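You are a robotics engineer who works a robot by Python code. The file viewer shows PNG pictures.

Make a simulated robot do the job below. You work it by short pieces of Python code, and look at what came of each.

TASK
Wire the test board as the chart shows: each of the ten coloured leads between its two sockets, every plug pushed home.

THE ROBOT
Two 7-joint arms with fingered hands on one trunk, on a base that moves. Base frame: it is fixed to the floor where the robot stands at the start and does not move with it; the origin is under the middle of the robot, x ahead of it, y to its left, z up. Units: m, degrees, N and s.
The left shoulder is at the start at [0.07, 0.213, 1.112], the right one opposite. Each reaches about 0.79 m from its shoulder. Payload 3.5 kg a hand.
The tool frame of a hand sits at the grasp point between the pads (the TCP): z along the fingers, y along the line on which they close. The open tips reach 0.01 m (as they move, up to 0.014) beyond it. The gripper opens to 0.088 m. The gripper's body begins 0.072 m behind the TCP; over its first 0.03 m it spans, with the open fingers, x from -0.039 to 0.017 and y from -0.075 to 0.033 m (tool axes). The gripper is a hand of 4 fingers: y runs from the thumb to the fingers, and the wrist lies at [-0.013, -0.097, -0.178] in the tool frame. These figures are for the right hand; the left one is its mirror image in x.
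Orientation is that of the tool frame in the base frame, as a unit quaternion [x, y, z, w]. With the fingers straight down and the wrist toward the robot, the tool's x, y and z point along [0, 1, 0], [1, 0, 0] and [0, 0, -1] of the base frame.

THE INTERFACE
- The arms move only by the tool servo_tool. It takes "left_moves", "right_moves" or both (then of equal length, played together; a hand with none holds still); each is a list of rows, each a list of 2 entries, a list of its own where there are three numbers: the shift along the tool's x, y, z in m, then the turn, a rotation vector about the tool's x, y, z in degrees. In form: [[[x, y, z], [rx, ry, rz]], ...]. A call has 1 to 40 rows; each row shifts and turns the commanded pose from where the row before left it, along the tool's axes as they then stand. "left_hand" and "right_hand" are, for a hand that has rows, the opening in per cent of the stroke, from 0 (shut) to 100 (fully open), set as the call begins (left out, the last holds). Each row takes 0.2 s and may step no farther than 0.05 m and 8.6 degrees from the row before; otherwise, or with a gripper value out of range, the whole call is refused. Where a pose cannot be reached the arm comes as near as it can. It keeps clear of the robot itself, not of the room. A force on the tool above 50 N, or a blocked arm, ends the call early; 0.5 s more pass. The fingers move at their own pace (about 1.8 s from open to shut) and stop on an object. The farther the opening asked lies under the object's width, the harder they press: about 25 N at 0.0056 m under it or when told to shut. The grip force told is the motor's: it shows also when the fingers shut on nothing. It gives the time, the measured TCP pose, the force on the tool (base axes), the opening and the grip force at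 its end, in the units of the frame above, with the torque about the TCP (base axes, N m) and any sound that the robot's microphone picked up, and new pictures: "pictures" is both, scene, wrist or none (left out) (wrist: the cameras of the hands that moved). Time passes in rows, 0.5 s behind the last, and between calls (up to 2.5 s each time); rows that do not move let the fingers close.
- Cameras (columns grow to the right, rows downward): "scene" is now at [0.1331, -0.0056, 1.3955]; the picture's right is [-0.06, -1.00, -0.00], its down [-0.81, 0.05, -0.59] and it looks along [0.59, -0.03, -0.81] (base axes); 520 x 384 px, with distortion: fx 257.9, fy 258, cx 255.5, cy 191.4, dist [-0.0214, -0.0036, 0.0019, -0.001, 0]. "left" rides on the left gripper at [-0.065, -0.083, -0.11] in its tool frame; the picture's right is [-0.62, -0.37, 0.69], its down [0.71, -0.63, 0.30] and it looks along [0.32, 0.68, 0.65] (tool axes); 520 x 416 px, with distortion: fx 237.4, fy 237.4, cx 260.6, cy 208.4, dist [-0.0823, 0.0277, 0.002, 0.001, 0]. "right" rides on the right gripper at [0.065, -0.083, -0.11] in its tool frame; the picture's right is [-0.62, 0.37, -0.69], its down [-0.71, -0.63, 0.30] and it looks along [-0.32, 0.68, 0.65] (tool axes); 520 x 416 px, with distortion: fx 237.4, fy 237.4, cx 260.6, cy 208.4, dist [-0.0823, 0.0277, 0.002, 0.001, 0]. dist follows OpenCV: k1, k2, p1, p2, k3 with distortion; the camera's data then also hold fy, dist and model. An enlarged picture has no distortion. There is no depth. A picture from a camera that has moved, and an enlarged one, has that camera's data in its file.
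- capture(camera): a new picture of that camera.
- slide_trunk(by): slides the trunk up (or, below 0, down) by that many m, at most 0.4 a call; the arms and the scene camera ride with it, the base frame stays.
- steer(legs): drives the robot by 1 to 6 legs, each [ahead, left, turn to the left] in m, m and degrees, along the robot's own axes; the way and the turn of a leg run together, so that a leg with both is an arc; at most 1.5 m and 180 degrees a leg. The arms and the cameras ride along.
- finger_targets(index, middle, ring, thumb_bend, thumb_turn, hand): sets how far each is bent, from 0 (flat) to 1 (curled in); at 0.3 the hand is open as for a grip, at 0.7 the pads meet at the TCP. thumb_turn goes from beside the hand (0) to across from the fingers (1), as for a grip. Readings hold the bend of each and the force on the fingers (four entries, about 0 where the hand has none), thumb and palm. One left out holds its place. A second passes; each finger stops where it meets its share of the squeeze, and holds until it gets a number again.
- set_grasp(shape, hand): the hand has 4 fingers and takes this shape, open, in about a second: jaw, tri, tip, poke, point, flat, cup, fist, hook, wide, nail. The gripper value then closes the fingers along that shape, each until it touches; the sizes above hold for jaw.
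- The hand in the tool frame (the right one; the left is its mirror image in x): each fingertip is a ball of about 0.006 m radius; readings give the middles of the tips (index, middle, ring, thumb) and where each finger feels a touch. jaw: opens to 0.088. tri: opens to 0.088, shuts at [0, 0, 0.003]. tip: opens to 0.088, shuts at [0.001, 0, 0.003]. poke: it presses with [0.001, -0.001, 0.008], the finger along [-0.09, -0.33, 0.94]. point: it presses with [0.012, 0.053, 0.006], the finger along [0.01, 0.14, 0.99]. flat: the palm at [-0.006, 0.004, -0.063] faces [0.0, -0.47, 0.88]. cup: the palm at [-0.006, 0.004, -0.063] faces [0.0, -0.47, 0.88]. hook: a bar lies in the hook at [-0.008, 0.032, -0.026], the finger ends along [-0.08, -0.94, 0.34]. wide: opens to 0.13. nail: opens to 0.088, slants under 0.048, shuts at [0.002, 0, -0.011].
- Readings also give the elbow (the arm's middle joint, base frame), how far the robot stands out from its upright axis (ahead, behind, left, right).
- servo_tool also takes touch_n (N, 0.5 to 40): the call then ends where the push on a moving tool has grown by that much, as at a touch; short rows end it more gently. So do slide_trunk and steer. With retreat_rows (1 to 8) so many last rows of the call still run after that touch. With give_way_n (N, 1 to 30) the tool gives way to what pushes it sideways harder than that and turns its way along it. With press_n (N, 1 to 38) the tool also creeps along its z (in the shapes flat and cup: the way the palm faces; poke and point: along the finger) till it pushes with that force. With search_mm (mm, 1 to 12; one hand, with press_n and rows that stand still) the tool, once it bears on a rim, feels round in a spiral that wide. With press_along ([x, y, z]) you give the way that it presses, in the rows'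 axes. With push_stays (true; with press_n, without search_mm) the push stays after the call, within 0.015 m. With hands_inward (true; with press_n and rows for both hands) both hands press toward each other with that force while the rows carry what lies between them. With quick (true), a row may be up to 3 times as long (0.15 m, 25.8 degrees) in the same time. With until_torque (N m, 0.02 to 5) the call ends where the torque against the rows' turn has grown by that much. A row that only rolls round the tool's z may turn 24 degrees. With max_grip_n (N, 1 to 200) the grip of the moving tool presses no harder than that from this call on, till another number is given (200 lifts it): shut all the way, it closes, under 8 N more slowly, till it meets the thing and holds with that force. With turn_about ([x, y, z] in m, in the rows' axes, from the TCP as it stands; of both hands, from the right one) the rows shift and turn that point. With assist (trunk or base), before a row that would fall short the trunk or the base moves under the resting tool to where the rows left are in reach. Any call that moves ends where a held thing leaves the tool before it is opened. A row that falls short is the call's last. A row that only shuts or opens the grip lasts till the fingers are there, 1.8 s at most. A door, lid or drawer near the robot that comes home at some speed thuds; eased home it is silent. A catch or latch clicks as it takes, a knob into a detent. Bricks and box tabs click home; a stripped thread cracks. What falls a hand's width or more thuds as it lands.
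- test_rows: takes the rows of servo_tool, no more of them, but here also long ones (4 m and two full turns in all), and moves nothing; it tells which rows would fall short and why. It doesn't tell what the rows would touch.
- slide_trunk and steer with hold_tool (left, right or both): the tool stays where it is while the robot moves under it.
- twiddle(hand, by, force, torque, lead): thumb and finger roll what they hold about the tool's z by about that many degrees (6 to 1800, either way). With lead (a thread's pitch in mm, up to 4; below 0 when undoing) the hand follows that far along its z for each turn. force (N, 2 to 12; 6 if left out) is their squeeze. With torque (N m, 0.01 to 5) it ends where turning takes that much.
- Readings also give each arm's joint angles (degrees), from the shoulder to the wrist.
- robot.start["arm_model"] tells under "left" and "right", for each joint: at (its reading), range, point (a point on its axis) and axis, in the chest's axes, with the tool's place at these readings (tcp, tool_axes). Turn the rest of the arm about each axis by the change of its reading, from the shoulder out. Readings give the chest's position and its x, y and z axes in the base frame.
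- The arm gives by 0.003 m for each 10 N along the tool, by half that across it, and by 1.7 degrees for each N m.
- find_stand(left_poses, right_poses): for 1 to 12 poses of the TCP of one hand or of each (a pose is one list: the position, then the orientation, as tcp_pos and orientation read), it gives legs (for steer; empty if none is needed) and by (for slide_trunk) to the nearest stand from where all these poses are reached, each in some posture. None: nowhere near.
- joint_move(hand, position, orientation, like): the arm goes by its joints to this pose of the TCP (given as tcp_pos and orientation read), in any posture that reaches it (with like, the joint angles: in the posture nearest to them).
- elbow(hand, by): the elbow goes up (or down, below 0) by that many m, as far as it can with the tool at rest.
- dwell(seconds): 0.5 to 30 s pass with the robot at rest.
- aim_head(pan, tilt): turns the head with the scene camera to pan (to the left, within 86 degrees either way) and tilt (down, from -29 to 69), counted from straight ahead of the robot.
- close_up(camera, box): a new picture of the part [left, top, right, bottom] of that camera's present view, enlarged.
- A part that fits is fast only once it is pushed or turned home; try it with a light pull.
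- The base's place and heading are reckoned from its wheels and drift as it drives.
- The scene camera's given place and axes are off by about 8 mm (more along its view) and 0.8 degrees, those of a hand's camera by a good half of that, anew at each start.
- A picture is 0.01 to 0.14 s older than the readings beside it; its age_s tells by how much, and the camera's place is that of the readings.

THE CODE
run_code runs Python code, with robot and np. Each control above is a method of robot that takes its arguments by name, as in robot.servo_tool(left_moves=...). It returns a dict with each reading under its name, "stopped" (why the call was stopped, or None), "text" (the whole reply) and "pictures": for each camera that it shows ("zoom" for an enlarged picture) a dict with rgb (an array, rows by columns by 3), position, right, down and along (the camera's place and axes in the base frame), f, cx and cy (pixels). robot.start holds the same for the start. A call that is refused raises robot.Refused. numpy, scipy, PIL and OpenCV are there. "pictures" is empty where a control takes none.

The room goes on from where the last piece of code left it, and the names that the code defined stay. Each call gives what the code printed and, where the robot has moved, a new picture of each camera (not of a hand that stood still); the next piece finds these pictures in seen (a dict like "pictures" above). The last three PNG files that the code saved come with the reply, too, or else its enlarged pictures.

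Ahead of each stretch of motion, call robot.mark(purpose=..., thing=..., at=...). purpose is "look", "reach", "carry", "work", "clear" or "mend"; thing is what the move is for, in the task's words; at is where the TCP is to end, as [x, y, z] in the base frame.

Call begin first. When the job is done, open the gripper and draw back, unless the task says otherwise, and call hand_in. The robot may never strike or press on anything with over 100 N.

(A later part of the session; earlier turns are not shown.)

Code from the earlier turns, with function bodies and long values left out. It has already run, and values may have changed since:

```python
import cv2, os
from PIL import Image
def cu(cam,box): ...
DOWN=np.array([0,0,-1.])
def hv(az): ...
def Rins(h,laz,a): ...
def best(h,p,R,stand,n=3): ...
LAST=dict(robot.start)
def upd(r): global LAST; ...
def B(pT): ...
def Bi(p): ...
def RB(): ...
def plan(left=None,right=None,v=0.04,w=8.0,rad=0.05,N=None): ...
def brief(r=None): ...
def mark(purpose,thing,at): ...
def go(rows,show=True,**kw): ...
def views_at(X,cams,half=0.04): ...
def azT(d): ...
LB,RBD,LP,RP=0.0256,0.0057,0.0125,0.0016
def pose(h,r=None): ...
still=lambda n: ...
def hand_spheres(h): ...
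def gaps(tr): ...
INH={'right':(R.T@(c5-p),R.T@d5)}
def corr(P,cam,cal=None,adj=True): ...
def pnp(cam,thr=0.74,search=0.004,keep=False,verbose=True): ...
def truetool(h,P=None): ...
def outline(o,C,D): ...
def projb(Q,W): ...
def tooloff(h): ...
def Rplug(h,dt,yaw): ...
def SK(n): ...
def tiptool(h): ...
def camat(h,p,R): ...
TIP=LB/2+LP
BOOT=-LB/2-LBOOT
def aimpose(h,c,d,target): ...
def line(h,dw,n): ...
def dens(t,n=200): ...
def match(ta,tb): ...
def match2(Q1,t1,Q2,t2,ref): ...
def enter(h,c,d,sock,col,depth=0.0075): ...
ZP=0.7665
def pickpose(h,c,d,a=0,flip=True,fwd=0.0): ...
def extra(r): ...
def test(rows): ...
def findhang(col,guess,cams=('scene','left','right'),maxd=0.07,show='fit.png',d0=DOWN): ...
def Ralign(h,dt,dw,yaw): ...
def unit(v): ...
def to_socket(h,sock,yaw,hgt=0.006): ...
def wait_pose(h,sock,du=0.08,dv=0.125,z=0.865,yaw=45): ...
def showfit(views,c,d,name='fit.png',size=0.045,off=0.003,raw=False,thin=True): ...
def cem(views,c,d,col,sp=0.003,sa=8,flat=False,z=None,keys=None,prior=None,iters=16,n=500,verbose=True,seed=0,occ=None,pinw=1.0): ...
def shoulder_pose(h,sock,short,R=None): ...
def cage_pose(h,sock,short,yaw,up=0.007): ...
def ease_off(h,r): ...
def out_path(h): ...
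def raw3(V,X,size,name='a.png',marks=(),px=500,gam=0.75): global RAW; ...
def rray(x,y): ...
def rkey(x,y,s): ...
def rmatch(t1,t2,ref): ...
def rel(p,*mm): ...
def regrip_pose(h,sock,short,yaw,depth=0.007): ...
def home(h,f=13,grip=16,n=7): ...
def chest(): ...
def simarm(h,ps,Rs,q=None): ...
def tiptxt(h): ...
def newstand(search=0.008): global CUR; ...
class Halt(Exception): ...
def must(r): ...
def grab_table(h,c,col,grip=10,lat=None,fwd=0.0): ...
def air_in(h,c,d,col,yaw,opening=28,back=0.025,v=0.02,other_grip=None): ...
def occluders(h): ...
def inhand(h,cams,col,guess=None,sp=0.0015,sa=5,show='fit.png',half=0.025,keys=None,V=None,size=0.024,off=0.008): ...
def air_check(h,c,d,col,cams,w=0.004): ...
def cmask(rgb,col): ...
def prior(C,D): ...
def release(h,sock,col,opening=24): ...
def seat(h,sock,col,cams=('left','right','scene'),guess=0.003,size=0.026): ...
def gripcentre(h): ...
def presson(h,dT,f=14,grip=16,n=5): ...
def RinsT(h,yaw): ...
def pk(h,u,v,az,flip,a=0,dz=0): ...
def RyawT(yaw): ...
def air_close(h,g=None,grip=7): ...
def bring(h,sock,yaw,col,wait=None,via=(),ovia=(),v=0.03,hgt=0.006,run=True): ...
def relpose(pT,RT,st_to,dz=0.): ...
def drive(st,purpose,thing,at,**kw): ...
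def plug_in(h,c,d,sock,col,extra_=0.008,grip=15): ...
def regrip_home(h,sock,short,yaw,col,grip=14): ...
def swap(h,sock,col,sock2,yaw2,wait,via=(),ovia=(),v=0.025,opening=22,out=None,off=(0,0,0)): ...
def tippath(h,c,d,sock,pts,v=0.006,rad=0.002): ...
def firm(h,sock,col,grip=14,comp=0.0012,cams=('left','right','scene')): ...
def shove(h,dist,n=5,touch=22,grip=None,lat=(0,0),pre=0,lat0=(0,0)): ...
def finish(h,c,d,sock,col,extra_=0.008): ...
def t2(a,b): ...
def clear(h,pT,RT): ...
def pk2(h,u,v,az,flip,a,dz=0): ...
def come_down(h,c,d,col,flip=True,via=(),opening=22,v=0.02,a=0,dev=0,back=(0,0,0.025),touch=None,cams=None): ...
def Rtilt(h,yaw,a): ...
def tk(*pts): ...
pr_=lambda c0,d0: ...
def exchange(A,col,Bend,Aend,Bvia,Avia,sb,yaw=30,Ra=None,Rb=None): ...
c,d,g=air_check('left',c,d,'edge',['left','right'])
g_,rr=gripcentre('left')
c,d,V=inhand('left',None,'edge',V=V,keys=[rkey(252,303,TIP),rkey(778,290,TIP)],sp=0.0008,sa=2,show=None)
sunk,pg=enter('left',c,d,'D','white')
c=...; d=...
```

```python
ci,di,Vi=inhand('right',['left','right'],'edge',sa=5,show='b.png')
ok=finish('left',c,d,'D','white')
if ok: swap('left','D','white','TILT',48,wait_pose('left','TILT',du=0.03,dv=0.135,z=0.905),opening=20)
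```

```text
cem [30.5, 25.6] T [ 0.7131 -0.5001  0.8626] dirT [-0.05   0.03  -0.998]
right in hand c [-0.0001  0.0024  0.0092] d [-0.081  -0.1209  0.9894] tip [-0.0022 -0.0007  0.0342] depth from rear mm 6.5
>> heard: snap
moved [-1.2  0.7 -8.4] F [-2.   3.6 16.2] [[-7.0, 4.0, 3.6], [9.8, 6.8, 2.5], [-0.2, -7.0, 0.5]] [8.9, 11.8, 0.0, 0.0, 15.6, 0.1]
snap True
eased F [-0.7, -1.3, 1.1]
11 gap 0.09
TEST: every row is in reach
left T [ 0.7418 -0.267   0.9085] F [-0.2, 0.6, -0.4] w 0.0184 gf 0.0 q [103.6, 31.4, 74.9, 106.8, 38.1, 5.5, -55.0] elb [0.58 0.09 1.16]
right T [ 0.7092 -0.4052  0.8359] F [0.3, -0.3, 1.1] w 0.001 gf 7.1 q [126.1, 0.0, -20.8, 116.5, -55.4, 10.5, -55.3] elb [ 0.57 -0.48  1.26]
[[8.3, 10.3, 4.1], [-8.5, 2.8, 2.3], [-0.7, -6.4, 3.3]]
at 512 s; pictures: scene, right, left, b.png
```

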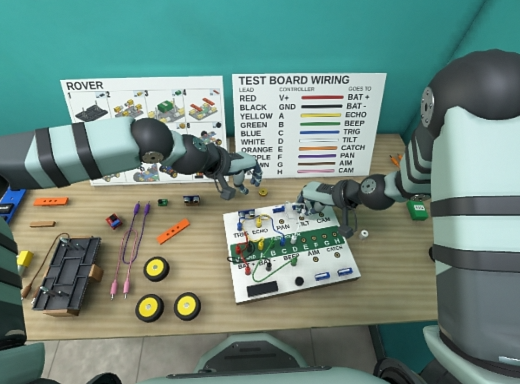

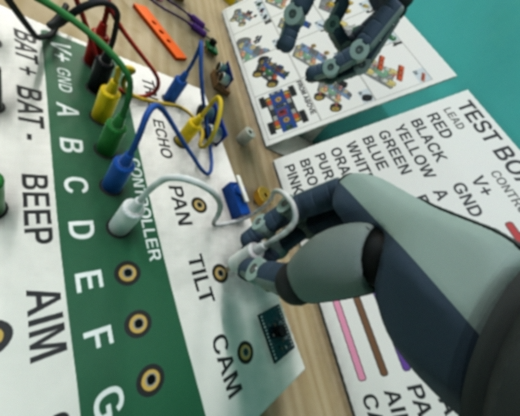

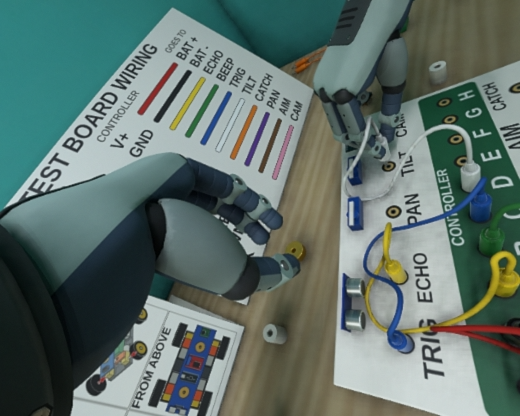

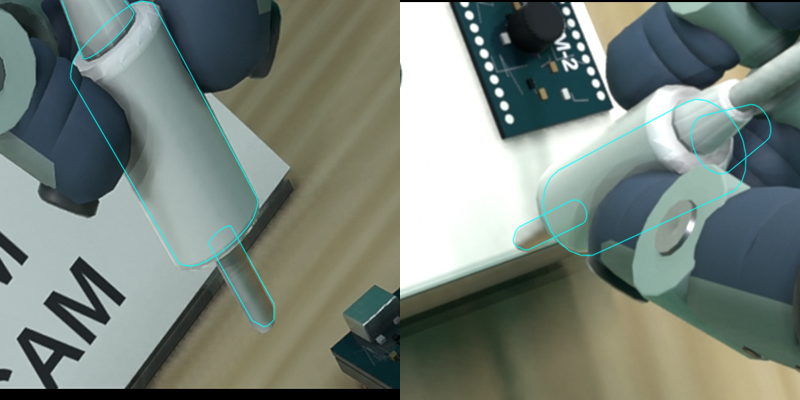

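```python
for cam in('left','right'): pnp(cam,verbose=False)
p,R=truetool('right');X=p+R@np.array([0.001,0.002,0.012])
V=views_at(X,['left','right','scene'],half=0.03)
raw3(V,X,0.028,'a.png',marks=[SK('TILT')],px=600,gam=1.1)
print(LAST['right_touch'],LAST['right_finger forces'])
```

```text
[[0.0058, 0.0082, 0.0029], [-0.0032, 0.0042, 0.0041], None, [-0.0001, -0.0016, 0.0028]] [5.5, 2.7, 0.1, 0.1, 5.2, 0.0]
at 512 s; pictures: a.png
```

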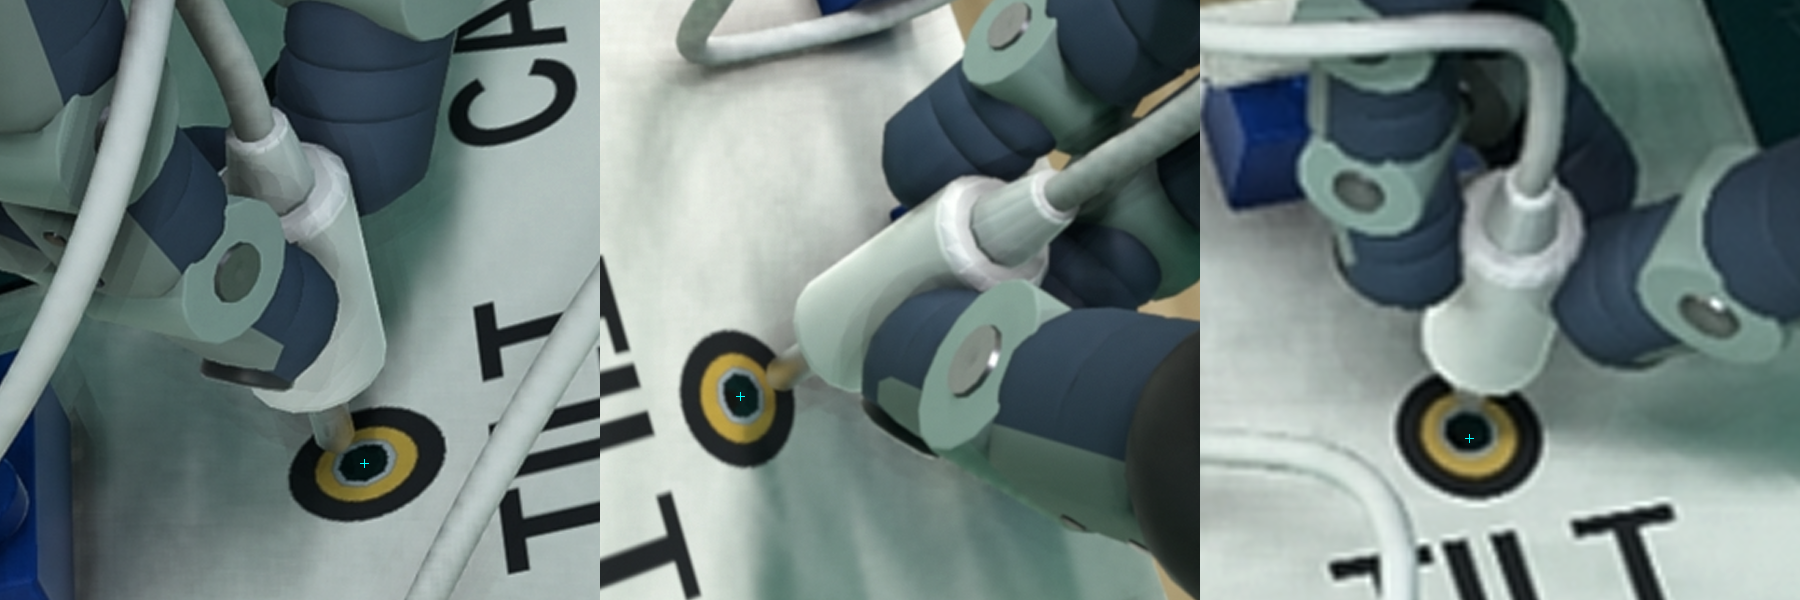

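```python
a,ea=tk((338,444),(775,378));b,eb=tk((256,128),(1052,197),(1532,195));print(np.round((Bi(a)-Bi(SK('TILT')))*1000,1),ea,np.round((Bi(b)-Bi(SK('TILT')))*1000,1),eb,np.linalg.norm(a-b))
d=unit(a-b);c=a-d*TIP
c,d=cem(V,c,d,'edge',sp=0.0005,sa=1.5,occ=occluders('right'),keys=[rkey(338,444,TIP),rkey(775,378,TIP),rkey(256,128,BOOT),rkey(1052,197,BOOT)]);showfit(V,c,d,'b.png',size=0.026)
p,R=truetool('right');INH['right']=(R.T@(c-p),R.T@d);print(INH['right'])
sunk,pg=enter('right',c,d,'TILT','white')
if sunk>0.004: c,d=firm('right','TILT','edge',grip=13,comp=0.0006)
```

```text
[1.5 0.6 4.3] [0. 0.] [-2.9  2.9 51.1] [0.4 0.1 0.3] 0.047007615219805565
cem [29.6, 28.4, 22.7] T [ 0.7103 -0.4003  0.8273] dirT [ 0.079 -0.038 -0.996]
(array([0.002 , 0.0024, 0.0086]), array([-0.1641, -0.0856,  0.9827]))
rows 8 tip depth mm 6.7 F [-0.6, -0.2, 4.0]
firm [[8.7, 10.3, 3.7], [-8.1, 0.4, 1.1], [-1.3, -4.4, 1.9]] [9.6, 0.0, 0.0, 0.0, 12.1, 0.1] F [-0.  -0.4  2.5]
cem [29.1, 26.5, 25.3] T [ 0.712  -0.4016  0.8154] dirT [-0.038 -0.017 -0.999]
short mm 6.1 lean deg 2.4
at 515 s; pictures: scene, right, b.png, fit.png
```

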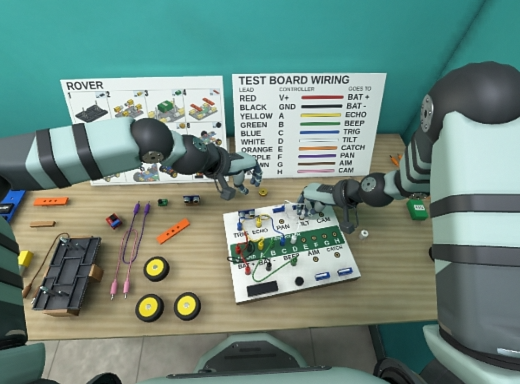

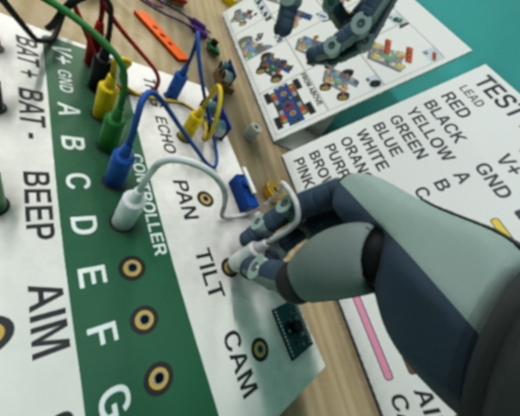

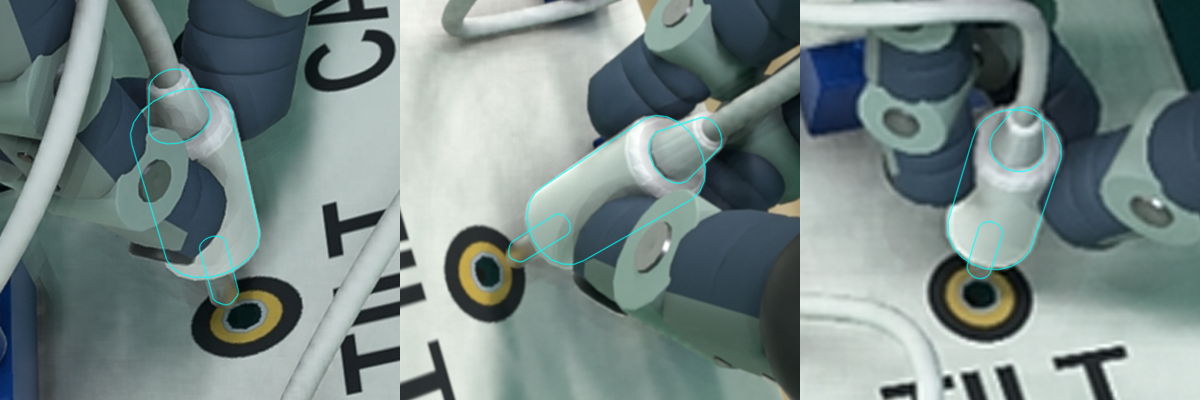

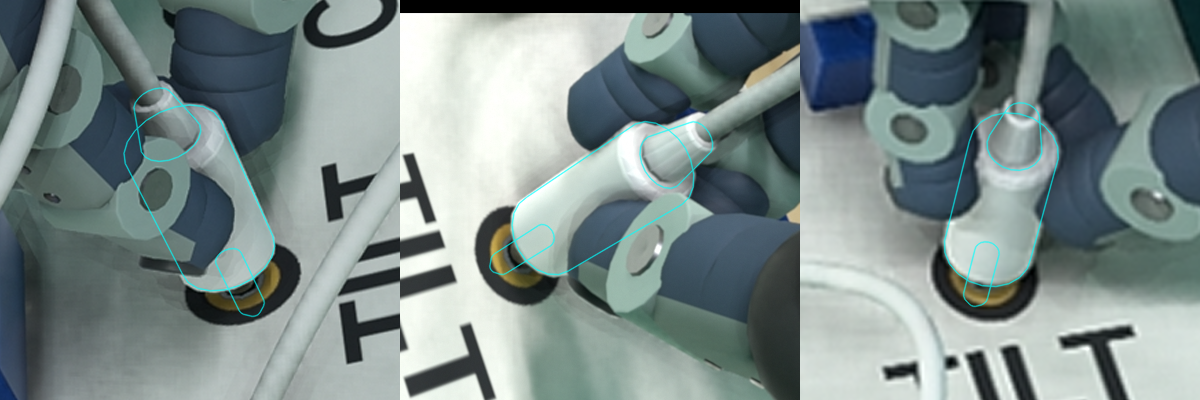

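```python
mark('mend','white lead',pose('right')[0])
r=go({'right_moves':still(3)},show=False,right_hand=18)
c,d,V=seat('right','TILT','edge',guess=0.006)
short=(c+d*LB/2)[2]-SK('TILT')[2]
assert 0.003<short<0.009 and d[2]<-0.995
ok=regrip_home('right','TILT',short,48,'white')
```

```text
cem [32.5, 34.3, 36.9] T [ 0.7111 -0.4028  0.8159] dirT [ 0.005  0.033 -0.999]
short mm 6.5 lean deg 1.9
[-1.6  3.1  2.4]
[[8.4, 7.4, 4.4], [-8.3, 9.0, 4.5], [-0.5, -6.9, 2.4]] [5.0, 7.0, 0.0, 0.0, 10.5, 0.0] [0.3, -0.8, 0.2] (array([-0.0004,  0.003 ,  0.0038]), np.float64(0.00986808501773661))
>> heard: snap
moved [ 1.5  0.4 -7.3] F [-0.1 -0.9 13. ] [[6.9, 7.7, 2.9], [-7.2, 8.9, 3.7], [0.0, -6.3, 2.1]] [10.6, 13.9, 0.0, 0.0, 17.0, 0.0]
snap True
at 520 s; pictures: scene, right, fit.png
```

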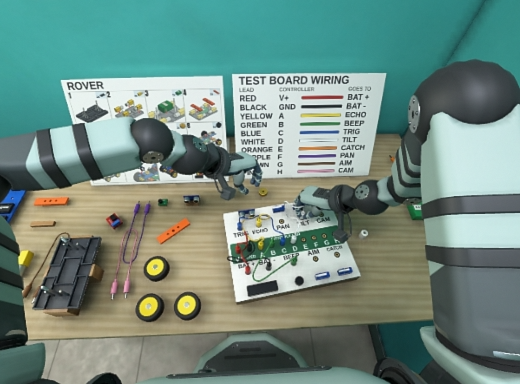

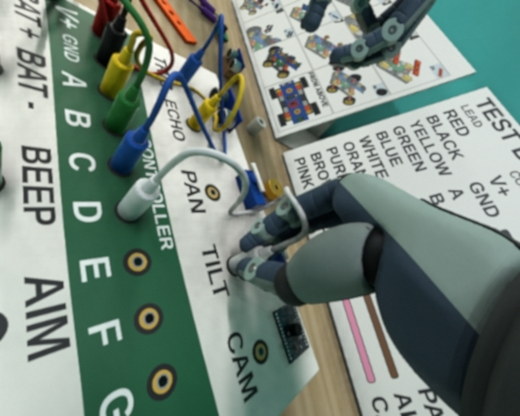

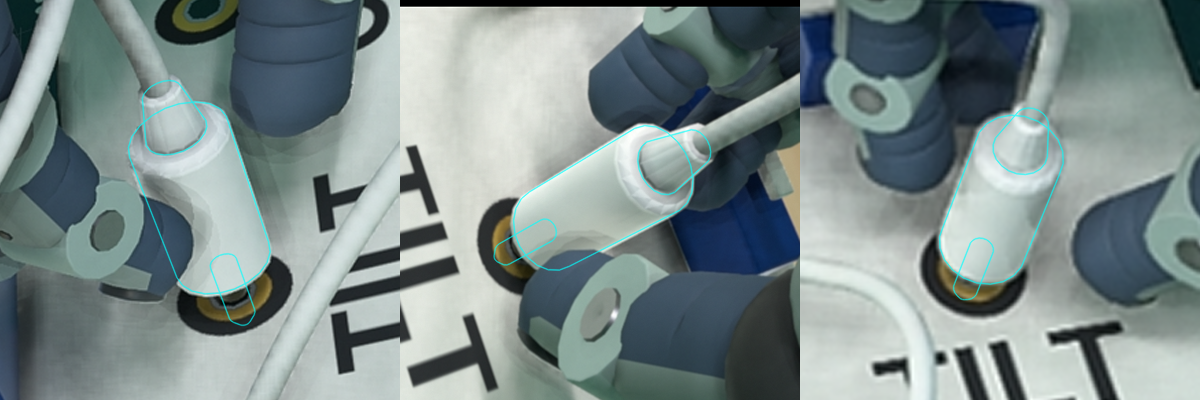

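```python
OP=[]
for c0 in([0.939,-0.758,ZP],[0.947,-0.787,ZP]):
    V=views_at(B(c0),['scene','left'],half=0.04)
    c,d=cem(V[:1],B(c0),RB()@hv(11),'orange',sp=0.004,sa=6,flat=True,z=ZP);OP.append((c,d,V))
showfit(OP[0][2],OP[0][0],OP[0][1],size=0.05)
for i in(0,1):
    cT=Bi(OP[i][0]);az=azT(OP[i][1])
    for a in(0,10,15,20,25):
        p_,R_=pk2('right',cT[0],cT[1],az,True,-a)
        print(i,a,clear('right',p_,R_),[round(float(best('right',p_,R_,st,3))) for st in[(0.252,-0.254,0,1.11),(0.252,-0.254,0,1.02),(0.28,-0.27,0,1.11),(0.28,-0.30,0,1.04),(0.27,-0.33,8,1.11)]])
```

```text
cem [16.9] T [ 0.931  -0.7547  0.7665] dirT [0.977 0.214 0.   ]
cem [5.1] T [ 0.9598 -0.7922  0.7665] dirT [0.994 0.109 0.   ]
0 0 {'chart': 0.003, 'wall': 0.051, 'table': 0.013} [-1, -1, -1, 29, 35]
0 10 {'chart': -0.011, 'wall': 0.049, 'table': 0.013} [-1, 19, 34, 32, 39]
0 15 {'chart': -0.01, 'wall': 0.048, 'table': 0.012} [-1, 34, 38, 33, 40]
0 20 {'chart': -0.001, 'wall': 0.047, 'table': 0.012} [23, 39, 40, 36, 42]
0 25 {'chart': 0.01, 'wall': 0.046, 'table': 0.011} [34, 41, 41, 36, 48]
1 0 {'chart': 0.015, 'wall': 0.014, 'table': 0.013} [-1, -1, -1, -1, -1]
1 10 {'chart': 0.034, 'wall': 0.013, 'table': 0.013} [-1, -1, -1, -1, 18]
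1 15 {'chart': 0.036, 'wall': 0.012, 'table': 0.012} [-1, -1, -1, 27, 34]
1 20 {'chart': 0.032, 'wall': 0.012, 'table': 0.012} [-1, -1, -1, 35, 40]
1 25 {'chart': 0.031, 'wall': 0.011, 'table': 0.011} [-1, -1, 16, 38, 45]
at 520 s; pictures: fit.png
```

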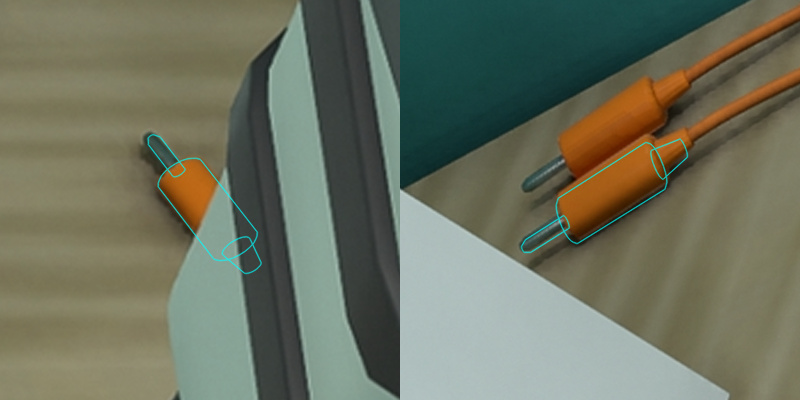

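```python
release('right','TILT','white')
ST_HOME=(0.18,-0.25,0)
c,d=OP[0][:2]
pg,Rg=pickpose('right',c,d,a=-28,flip=True)
hov=pg+RB()@np.array([-0.045,0.0,0.085])
psb,Rsb=relpose([0.66,-0.365,0.945],Rins('left',60,76),ST_HOME)
p,R=pose('right')
rows,tr=plan(right=[(p+[0,0,0.03],R),(p+RB()@np.array([0.01,-0.04,0.085]),R),(B([0.79,-0.62,0.92]),Rtilt('right',-25,-18)),(hov,Rg)],left=[(B([0.74,-0.30,0.94]),Rsb),(psb,Rsb)],v=0.035,rad=0.04)
rows['right_moves']=still(2)+rows['right_moves'];rows['left_moves']=still(2)+rows['left_moves']
print(len(rows['left_moves']),gaps(tr).min(),{k:min(clear('right',Bi(a_),RB().T@b_)[k] for a_,b_ in zip(*tr['right'])) for k in('chart','wall')});assert test(rows) and gaps(tr).min()>0.02
mark('reach','orange lead',hov)
must(go(rows,right_hand=17))
OP=[]
for c0 in([0.931,-0.755,ZP],[0.938,-0.784,ZP]):
    V=views_at(B(c0),['right'],half=0.04)
    c,d=cem(V[:1],B(c0),RB()@hv(11),'orange',sp=0.003,sa=5,flat=True,z=ZP,occ=occluders('right'));OP.append((c,d,V))
showfit(OP[0][2],OP[0][0],OP[0][1],size=0.05)
```

```text
eased F [1.5, -0.1, 0.7]
24 0.09363218415676143 {'chart': 0.081, 'wall': 0.045}
TEST: every row is in reach
left T [ 0.7336 -0.3705  0.9438] F [0.5, 0.1, -0.6] w 0.0184 gf 0.0 q [108.3, 9.1, 81.2, 95.5, 52.5, 8.4, -26.8] elb [ 0.6  -0.02  1.2 ]
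right T [ 0.8842 -0.7547  0.8544] F [0.4, -0.2, 0.9] w 0.0161 gf 0.0 q [115.2, 14.8, -19.7, 73.4, 7.8, -0.3, 66.9] elb [ 0.58 -0.55  1.2 ]
cem [32.8] T [ 0.932  -0.7573  0.7665] dirT [0.967 0.254 0.   ]
cem [34.5] T [ 0.9398 -0.7861  0.7665] dirT [0.97  0.241 0.   ]
at 528 s; pictures: scene, right, left, fit.png
```

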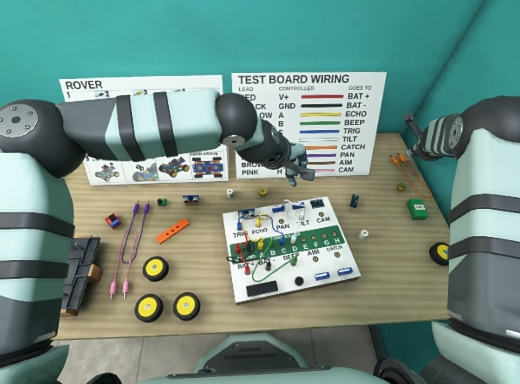

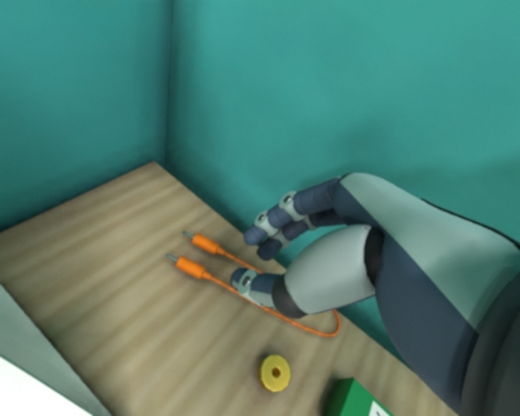

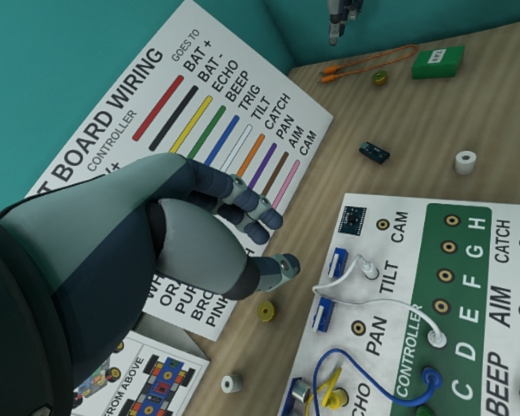

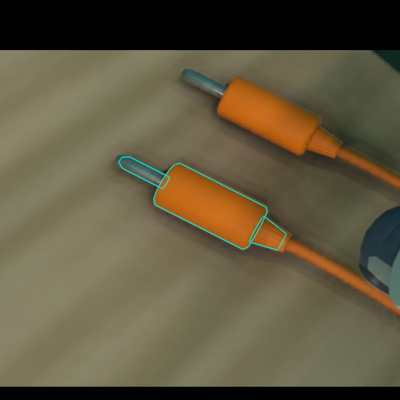

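```python
c,d=OP[0][:2]
c,d=come_down('right',c,d,'orange',a=-26,back=(-0.012,-0.003,0.022),cams=['right','left'])
```

```text
TEST: every row is in reach
clear {'chart': 0.023, 'wall': 0.039, 'table': 0.025}
left T [ 0.7337 -0.3705  0.9439] F [-0.4, -0.7, 0.4] w 0.0184 gf 0.1 q [108.4, 9.1, 81.2, 95.5, 52.6, 8.4, -26.7] elb [ 0.6  -0.02  1.2 ]
right T [ 0.9303 -0.7577  0.7836] F [-0.3, -0.6, -0.3] w 0.0167 gf 0.0 q [93.7, 17.2, -15.6, 42.8, 7.2, -12.0, 67.2] elb [ 0.6  -0.56  1.1 ]
cem [23.0] T [ 0.9315 -0.7573  0.7665] dirT [0.965 0.263 0.   ]
shift mm [-0.4  0.   0. ] in tool [-6.5  0.2 16. ] [ 0.9  -0.01  0.44] [[1.4, 11.8, 3.4], [0.8, -14.0, 1.9]]
at 531 s; pictures: scene, right, fit.png
```

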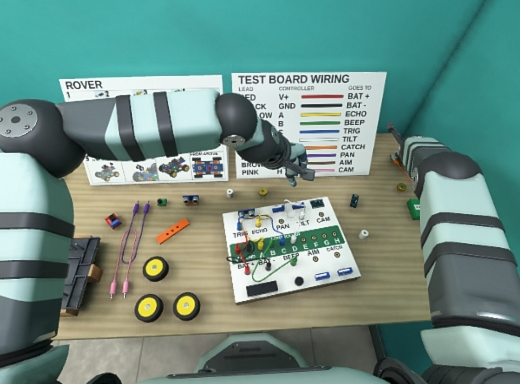

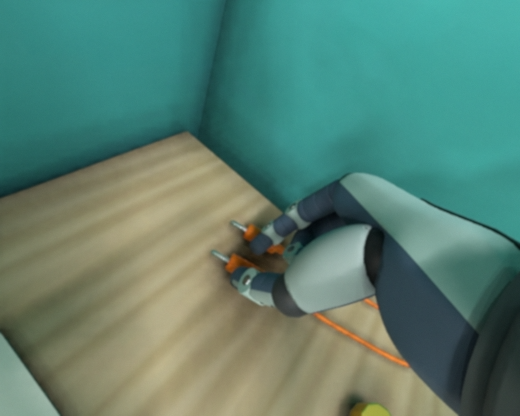

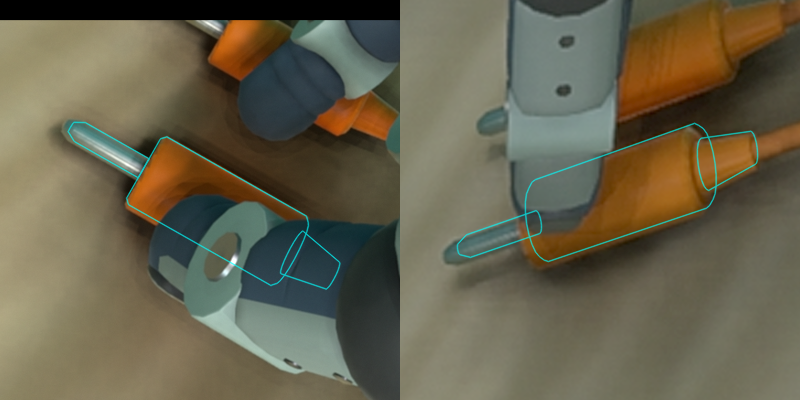

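```python
def grab_table(h,c,col,grip=9,press=7,opening=None,midy=-0.0006):
    pt,Rt=truetool(h);p,R=pose(h);mid=np.array([0,midy,0.003])
    dw=c-(pt+Rt@mid);dw[2]+=0.0005
    rows,tr=plan(**{h:[(p+[dw[0],dw[1],dw[2]*0.35],R),(p+dw,R)]},v=0.005,rad=0.003)
    mark('reach',col+' lead',p+dw)
    must(go(rows,show=False,**({h+'_hand':opening} if opening else {})))
    dn=[float(x) for x in R.T@DOWN]
    r=go({h+'_moves':still(3)},show=False,press_n=press,press_along=dn)
    zb=((truetool(h)[0]+pose(h)[0])/2+R@mid)[2];print('down F',r[h+'_contact_force'],r[h+'_finger forces'],'ball z',round(zb,4),tiptxt(h))
    if zb>0.7690: raise Halt('fingers stopped high')
    r=go({h+'_moves':still(1)},show=False,max_grip_n=grip,**{h+'_hand':0})
    print('shut w',r[h+'_grip_width'],'F',r[h+'_contact_force'],r[h+'_finger forces'],tiptxt(h),r[h+'_touch'])
grab_table('right',c,'orange',opening=26)
```

```text
down F [-2.1, -0.1, 6.9] [0.1, 0.0, 0.0, 0.0, 7.0, 0.0] ball z 0.7671 [[0.1, 17.3, 2.9], [0.4, -18.2, 1.9]]
shut w 0.0048 F [-0.5, 0.2, 7.1] [2.6, 0.0, 0.0, 0.0, 6.3, 0.0] [[0.2, 9.9, 4.2], [1.0, -11.6, 3.0]] [[-0.0025, 0.0102, 0.0095], None, None, [-0.0041, -0.012, 0.0103]]
at 534 s; pictures: scene, right
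```

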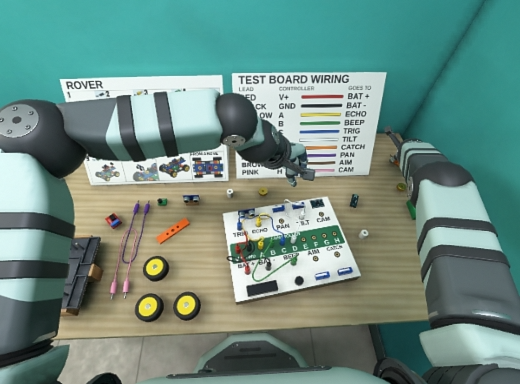

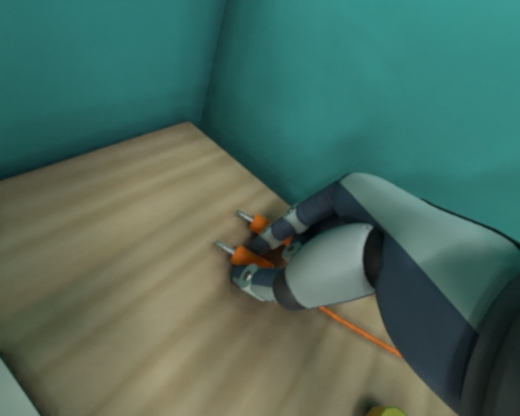

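```python
mark('carry','orange lead',pose('right')[0]+[0,0,0.02])
r=must(go({'right_moves':line('right',[0,0,0.024],4)},show=False))
print(r['right_finger_force'],r['right_finger forces'],tiptxt('right'),r['right_touch'])
p,R=truetool('right');X=p+R@np.array([0,0,0.004])
V=views_at(X,['right','left'],half=0.028)
c2,d2=cem(V,X,R@unit([0.9,0,0.44]),'orange',sp=0.0015,sa=6,occ=occluders('right'));showfit(V,c2,d2,size=0.028)
print('in tool',np.round(R.T@(c2-p)*1000,1),np.round(R.T@d2,2))
```

```text
3.9 [4.6, 0.0, 0.1, 0.1, 4.6, 0.1] [[0.8, 8.8, 3.8], [1.0, -11.1, 3.2]] [[0.0011, 0.0052, 0.0047], None, None, [0.0001, -0.0066, 0.0038]]
cem [20.7, 20.0] T [ 0.9314 -0.7566  0.7866] dirT [0.956 0.291 0.044]
in tool [-0.5 -2.   2.8] [ 0.92 -0.04  0.4 ]
at 535 s; pictures: scene, right, fit.png
```

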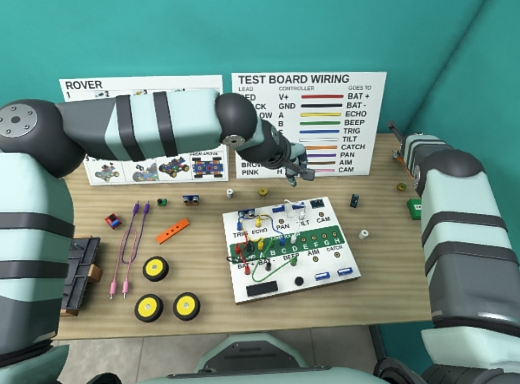

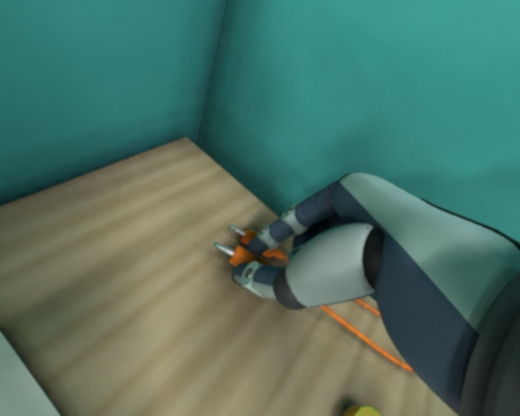

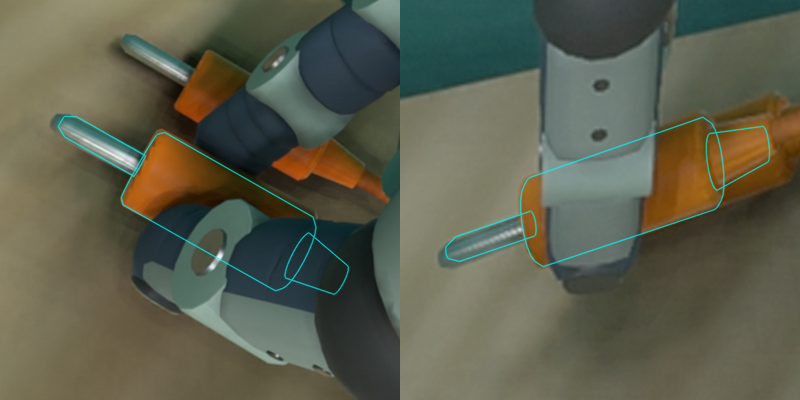

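```python
Pa=cu('right',[200,215,300,295]);ta=robot.capture(camera='scene')
r=upd(robot.dwell(seconds=3));print(r['right_finger_force'],r['right_finger forces'],tiptxt('right'),r['right_touch'])
Pb=cu('right',[200,215,300,295])
ga,gb=[cv2.cvtColor(np.ascontiguousarray(P_['rgb']),cv2.COLOR_RGB2GRAY).astype(np.float32) for P_ in(Pa,Pb)]
Image.fromarray(np.hstack([Pa['rgb'],Pb['rgb'],np.clip(128+3*(Pb['rgb'].astype(int)-Pa['rgb']),0,255).astype(np.uint8)])).save('a.png')
Qa=corr(Pa,'right');print('px per mm',Qa['f']/((c2-Qa['position'])@Qa['along'])/1000)
```

```text
4.4 [4.5, 0.0, 0.0, 0.0, 4.5, 0.0] [[0.8, 8.8, 3.8], [2.3, -10.3, 3.2]] [[0.001, 0.0049, 0.005], None, None, [0.0018, -0.006, 0.0043]]
px per mm 8.205056805195134
at 538 s; pictures: scene, a.png
```

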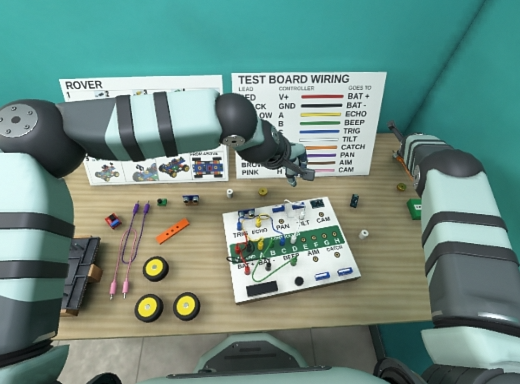

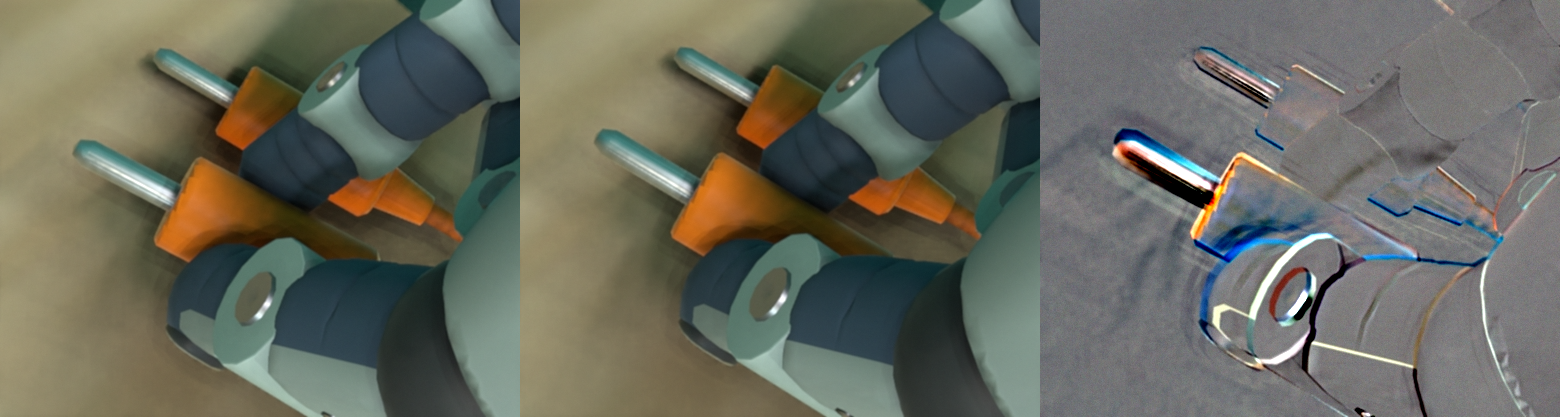

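```python
Rn=Rtilt('right',-42,0);pn=B([0.888,-0.735,0.7605+0.014+0.003])-tooloff('right')*0.7
print(clear('right',Bi(pn),RB().T@Rn),best('right',Bi(pn)-[0,0,0.008],RB().T@Rn,(0.252,-0.254,0,1.11),3))
p,R=pose('right')
rows,tr=plan(right=[(B([0.905,-0.745,0.797]),Rtilt('right',-52,-10)),(pn+[0,0,0.012],Rn),(pn,Rn)],v=0.015,rad=0.01)
print(len(rows['right_moves']),{k:min(clear('right',Bi(a_),RB().T@b_)[k] for a_,b_ in zip(*tr['right'])) for k in('chart','wall')});assert test(rows)
mark('mend','orange lead',pn)
r=go(rows,show=False);print(r['right_contact_force'],r['right_touch'])
r=go({'right_moves':still(2)},show=False,right_hand=25)
p,R=truetool('right');X=p+R@np.array([0,0,0.01]);X[2]=ZP
V=views_at(X,['right','left'],half=0.035)
c,d=cem(V,X,RB()@hv(45),'orange',sp=0.003,sa=10,occ=occluders('right'));showfit(V,c,d,size=0.035)
print('in tool',np.round(R.T@(c-p)*1000,1),np.round(R.T@d,2),tiptxt('right'))
```

```text
{'chart': 0.052, 'wall': 0.069, 'table': 0.02} 40.40309406103492
10 {'chart': 0.025, 'wall': 0.042}
TEST: every row is in reach
[0.2, -0.6, 0.0] [[0.0008, 0.005, 0.005], None, None, [0.0001, -0.0061, 0.0033]]
cem [27.6, 33.0] T [ 0.9051 -0.7159  0.7695] dirT [ 0.772  0.636 -0.012]
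in tool [26.2  0.8  7.5] [0.99 0.15 0.01] [[-0.9, 17.2, 3.2], [0.2, -17.7, 3.3]]
at 543 s; pictures: scene, right, fit.png
```

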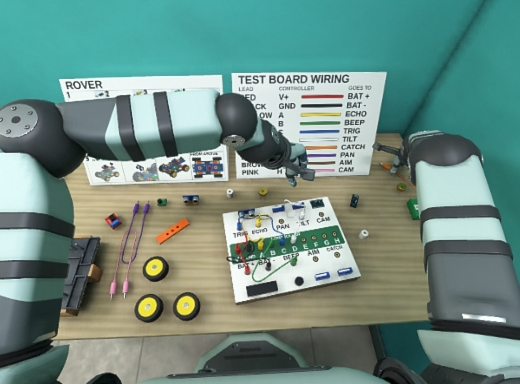

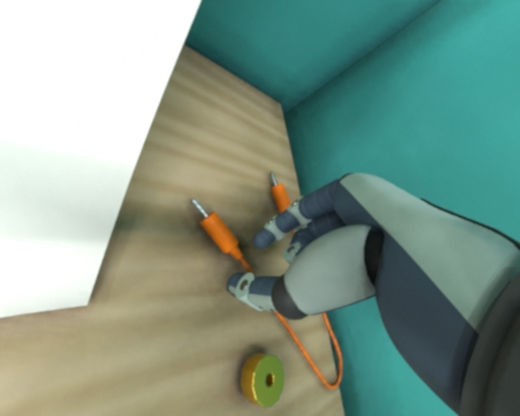

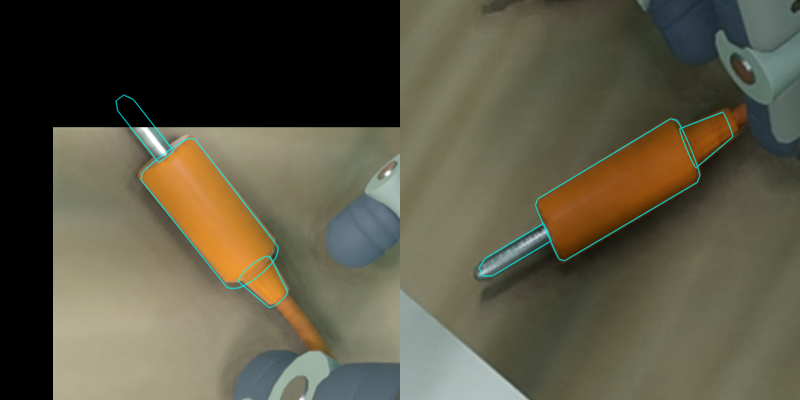

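```python
V=views_at(c,['right','left','scene'],half=0.035)
c,d=cem(V[:1],c,d,'orange',sp=0.002,sa=4,flat=True,z=ZP,occ=occluders('right'));showfit(V,c,d,size=0.035)
for a in(0,4):
    pg,Rg=pickpose('right',c,d,a=-a,flip=True);print(a,clear('right',Bi(pg),RB().T@Rg),best('right',Bi(pg),RB().T@Rg,(0.252,-0.254,0,1.11),3))
```

```text
cem [33.7] T [ 0.9065 -0.7175  0.7665] dirT [0.763 0.646 0.   ]
0 {'chart': 0.018, 'wall': 0.086, 'table': 0.013} 37.48156921858172
4 {'chart': 0.026, 'wall': 0.085, 'table': 0.013} 39.33046761931181
at 543 s; pictures: fit.png
```

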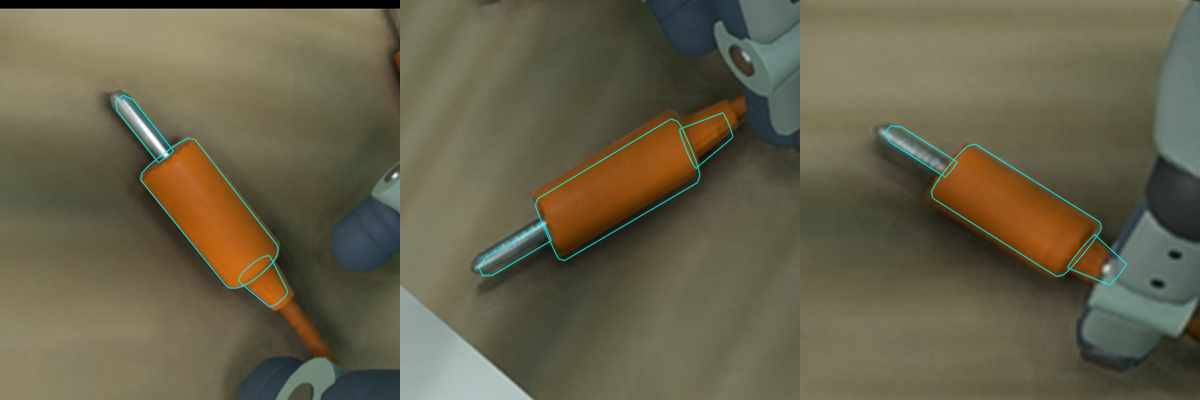

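```python
pg,Rg=pickpose('right',c,d,a=0,flip=True);tg=pg+[0,0,0.007]-tooloff('right')*0.7
rows,tr=plan(right=[(tg,Rg)],v=0.008);assert test(rows)
mark('mend','orange lead',pg)
must(go(rows,show=False,touch_n=4))
V=views_at(c,['right'],half=0.028);c,d=cem(V,c,d,'orange',sp=0.001,sa=2,flat=True,z=ZP,occ=occluders('right'))
grab_table('right',c,'orange',press=6)
r=must(go({'right_moves':still(1)+line('right',[0,0,0.024],4)},show=False))
print(r['right_finger_force'],r['right_finger forces'],tiptxt('right'),r['right_touch'])
```

```text
TEST: every row is in reach
cem [29.8] T [ 0.907  -0.7173  0.7665] dirT [0.769 0.639 0.   ]
down F [-0.5, -0.2, 4.8] [3.9, 0.1, 0.0, 0.0, 6.7, 0.0] ball z 0.7653 [[1.1, 9.4, 1.8], [0.0, -11.2, 0.8]]
shut w 0.0154 F [-0.9, 0.4, 4.7] [9.4, 0.0, 0.0, 0.0, 6.5, 0.0] [[1.1, 9.4, 1.8], [0.0, -11.2, 0.8]] [[0.0015, 0.0068, 0.0042], None, None, [0.0016, -0.0068, 0.0037]]
9.0 [6.7, 0.1, 0.1, 0.1, 6.6, 0.0] [[1.1, 9.4, 1.8], [0.0, -9.6, 0.6]] [[0.0005, 0.0049, 0.0033], None, None, [0.0, -0.0057, 0.0016]]
at 549 s; pictures: scene, right, 2856_zoom.png
```

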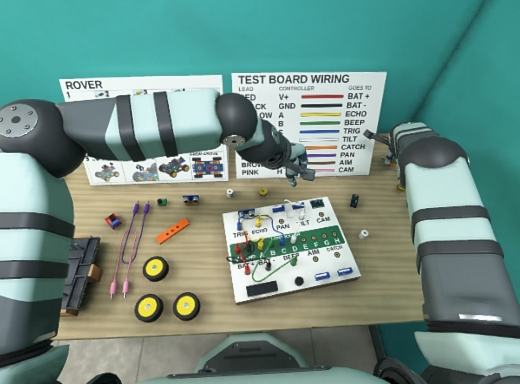

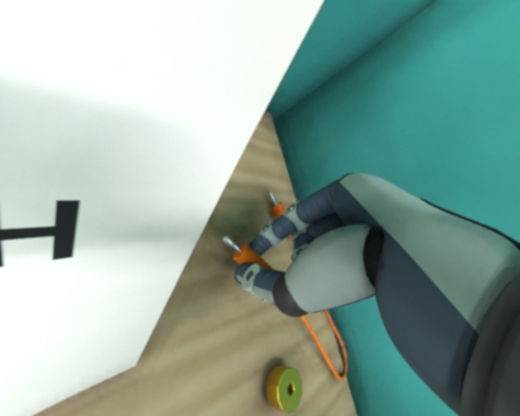

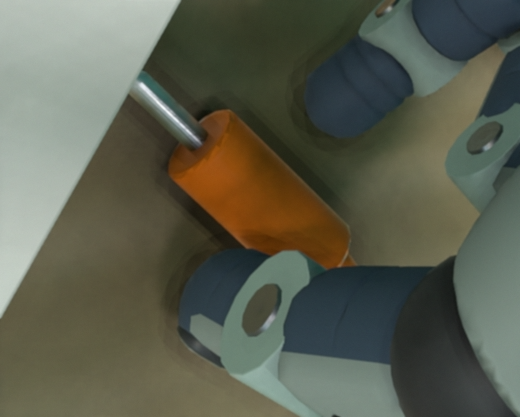

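```python
def creep(h,box,secs=3):
    Pa=cu(h,box)
    r=upd(robot.dwell(seconds=secs));print(r[h+'_finger_force'],r[h+'_finger forces'],tiptxt(h),r[h+'_touch'])
    Pb=cu(h,box)
    Image.fromarray(np.hstack([Pa['rgb'],Pb['rgb'],np.clip(128+3*(Pb['rgb'].astype(int)-Pa['rgb']),0,255).astype(np.uint8)])).save('a.png')
creep('right',[200,215,300,295])
```

```text
9.0 [6.7, 0.0, 0.0, 0.0, 6.6, 0.1] [[1.0, 10.3, 3.7], [0.6, -9.4, 2.6]] [[0.0003, 0.0061, 0.003], None, None, [0.001, -0.0044, 0.0022]]
at 552 s; pictures: scene, a.png
```

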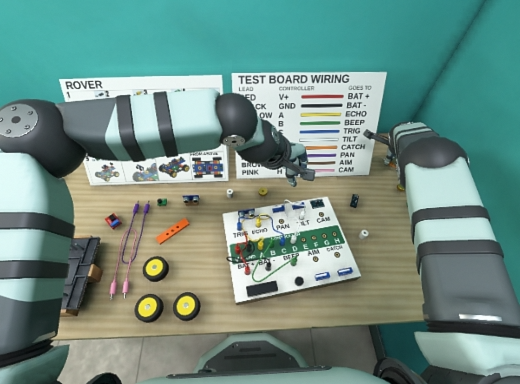

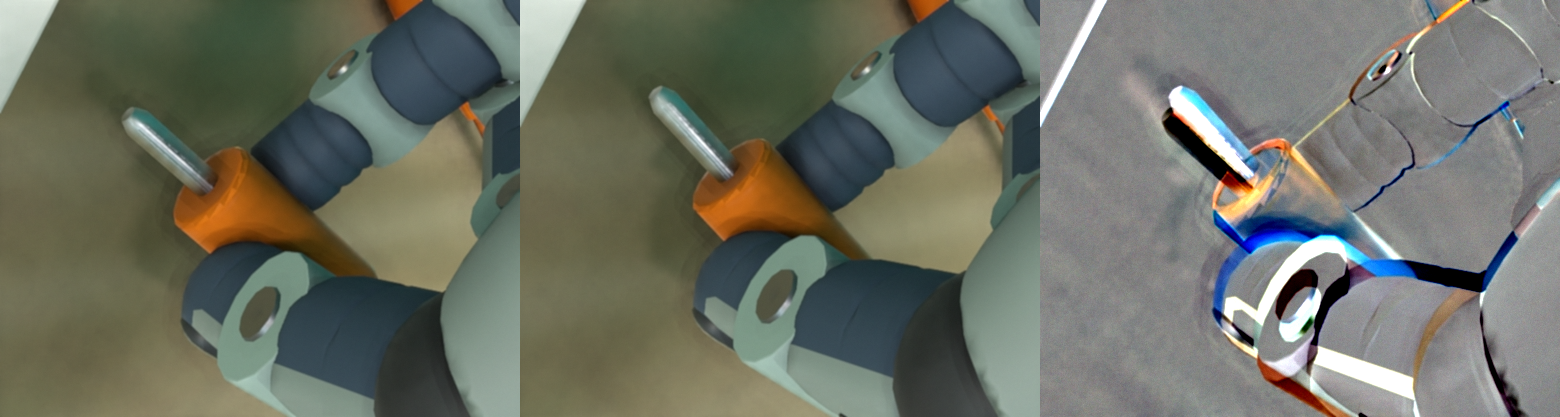

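```python
p,R=pose('right')
pA,RA=relpose([0.60,-0.465,1.18],RB().T@Rtilt('right',78,-5),ST_HOME)
rows,tr=plan(right=[(p+[0,0,0.03],R),(B([0.915,-0.725,0.95]),Rtilt('right',-50,-10)),(B([0.895,-0.71,1.13]),Rtilt('right',-40,-15)),(B([0.78,-0.59,1.18]),Rtilt('right',15,-10)),(pA,RA)],v=0.04,rad=0.06)
print(len(rows['right_moves']),gaps(tr).min(),{k:min(clear('right',Bi(a_),RB().T@b_)[k] for a_,b_ in zip(*tr['right'])) for k in('chart','wall')});assert test(rows)
o=simarm('right',*tr['right']);print('elbow v min',min(x[1][1] for x in o),np.round(o[-1][0]))
mark('carry','orange lead',pA)
must(go(rows));print(tiptxt('right'),LAST['right_finger forces'],LAST['right_touch'],LAST['stands out'])
must(drive(ST_HOME,'carry','orange lead',B([0.60,-0.465,1.18])));brief();print(LAST['right_finger forces'],LAST['right_touch'])
```

```text
26 0.11966437972082915 {'chart': 0.03, 'wall': 0.076}
TEST: every row is in reach
elbow v min -0.568404777069444 [162.  19. -12.  80. -80. -67. -16.]
left T [ 0.7327 -0.3724  0.9431] F [0.5, -1.0, -0.3] w 0.0184 gf 0.1 q [108.2, 9.0, 81.1, 95.3, 52.4, 8.4, -26.9] elb [ 0.6  -0.02  1.19]
right T [ 0.6723 -0.4711  1.1791] F [-1.0, 0.7, -0.4] w 0.0111 gf 8.6 q [163.9, 20.9, -9.3, 82.9, -72.8, -69.3, -20.4] elb [ 0.42 -0.58  1.36]
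[[1.0, 9.2, 2.1], [0.6, -9.4, 2.6]] [6.3, 0.0, 0.0, 0.0, 6.3, 0.0] [[0.001, 0.0055, 0.0031], None, None, [0.0004, -0.0058, 0.0029]] [0.537, 0.265, 0.285, 0.435]
leg [-0.071  0.001  0.321]
None [0.2324, -0.1925, 16.4] [0.537, 0.265, 0.285, 0.434]
left T [ 0.6629 -0.3673  0.9448] F [1.2, -0.2, -0.5] w 0.0184 gf 0.0 q [108.2, 9.0, 81.0, 95.1, 52.4, 8.3, -27.1] elb [ 0.53 -0.02  1.2 ]
right T [ 0.6029 -0.4682  1.1794] F [0.6, -0.4, -0.2] w 0.0117 gf 8.8 q [163.7, 21.0, -9.2, 82.7, -72.7, -69.3, -20.4] elb [ 0.35 -0.57  1.36]
[6.2, 0.0, 0.0, 0.0, 6.0, 0.1] [[0.0009, 0.0062, 0.0028], None, None, [0.0003, -0.0054, 0.0031]]
at 560 s; pictures: scene, right, left
```

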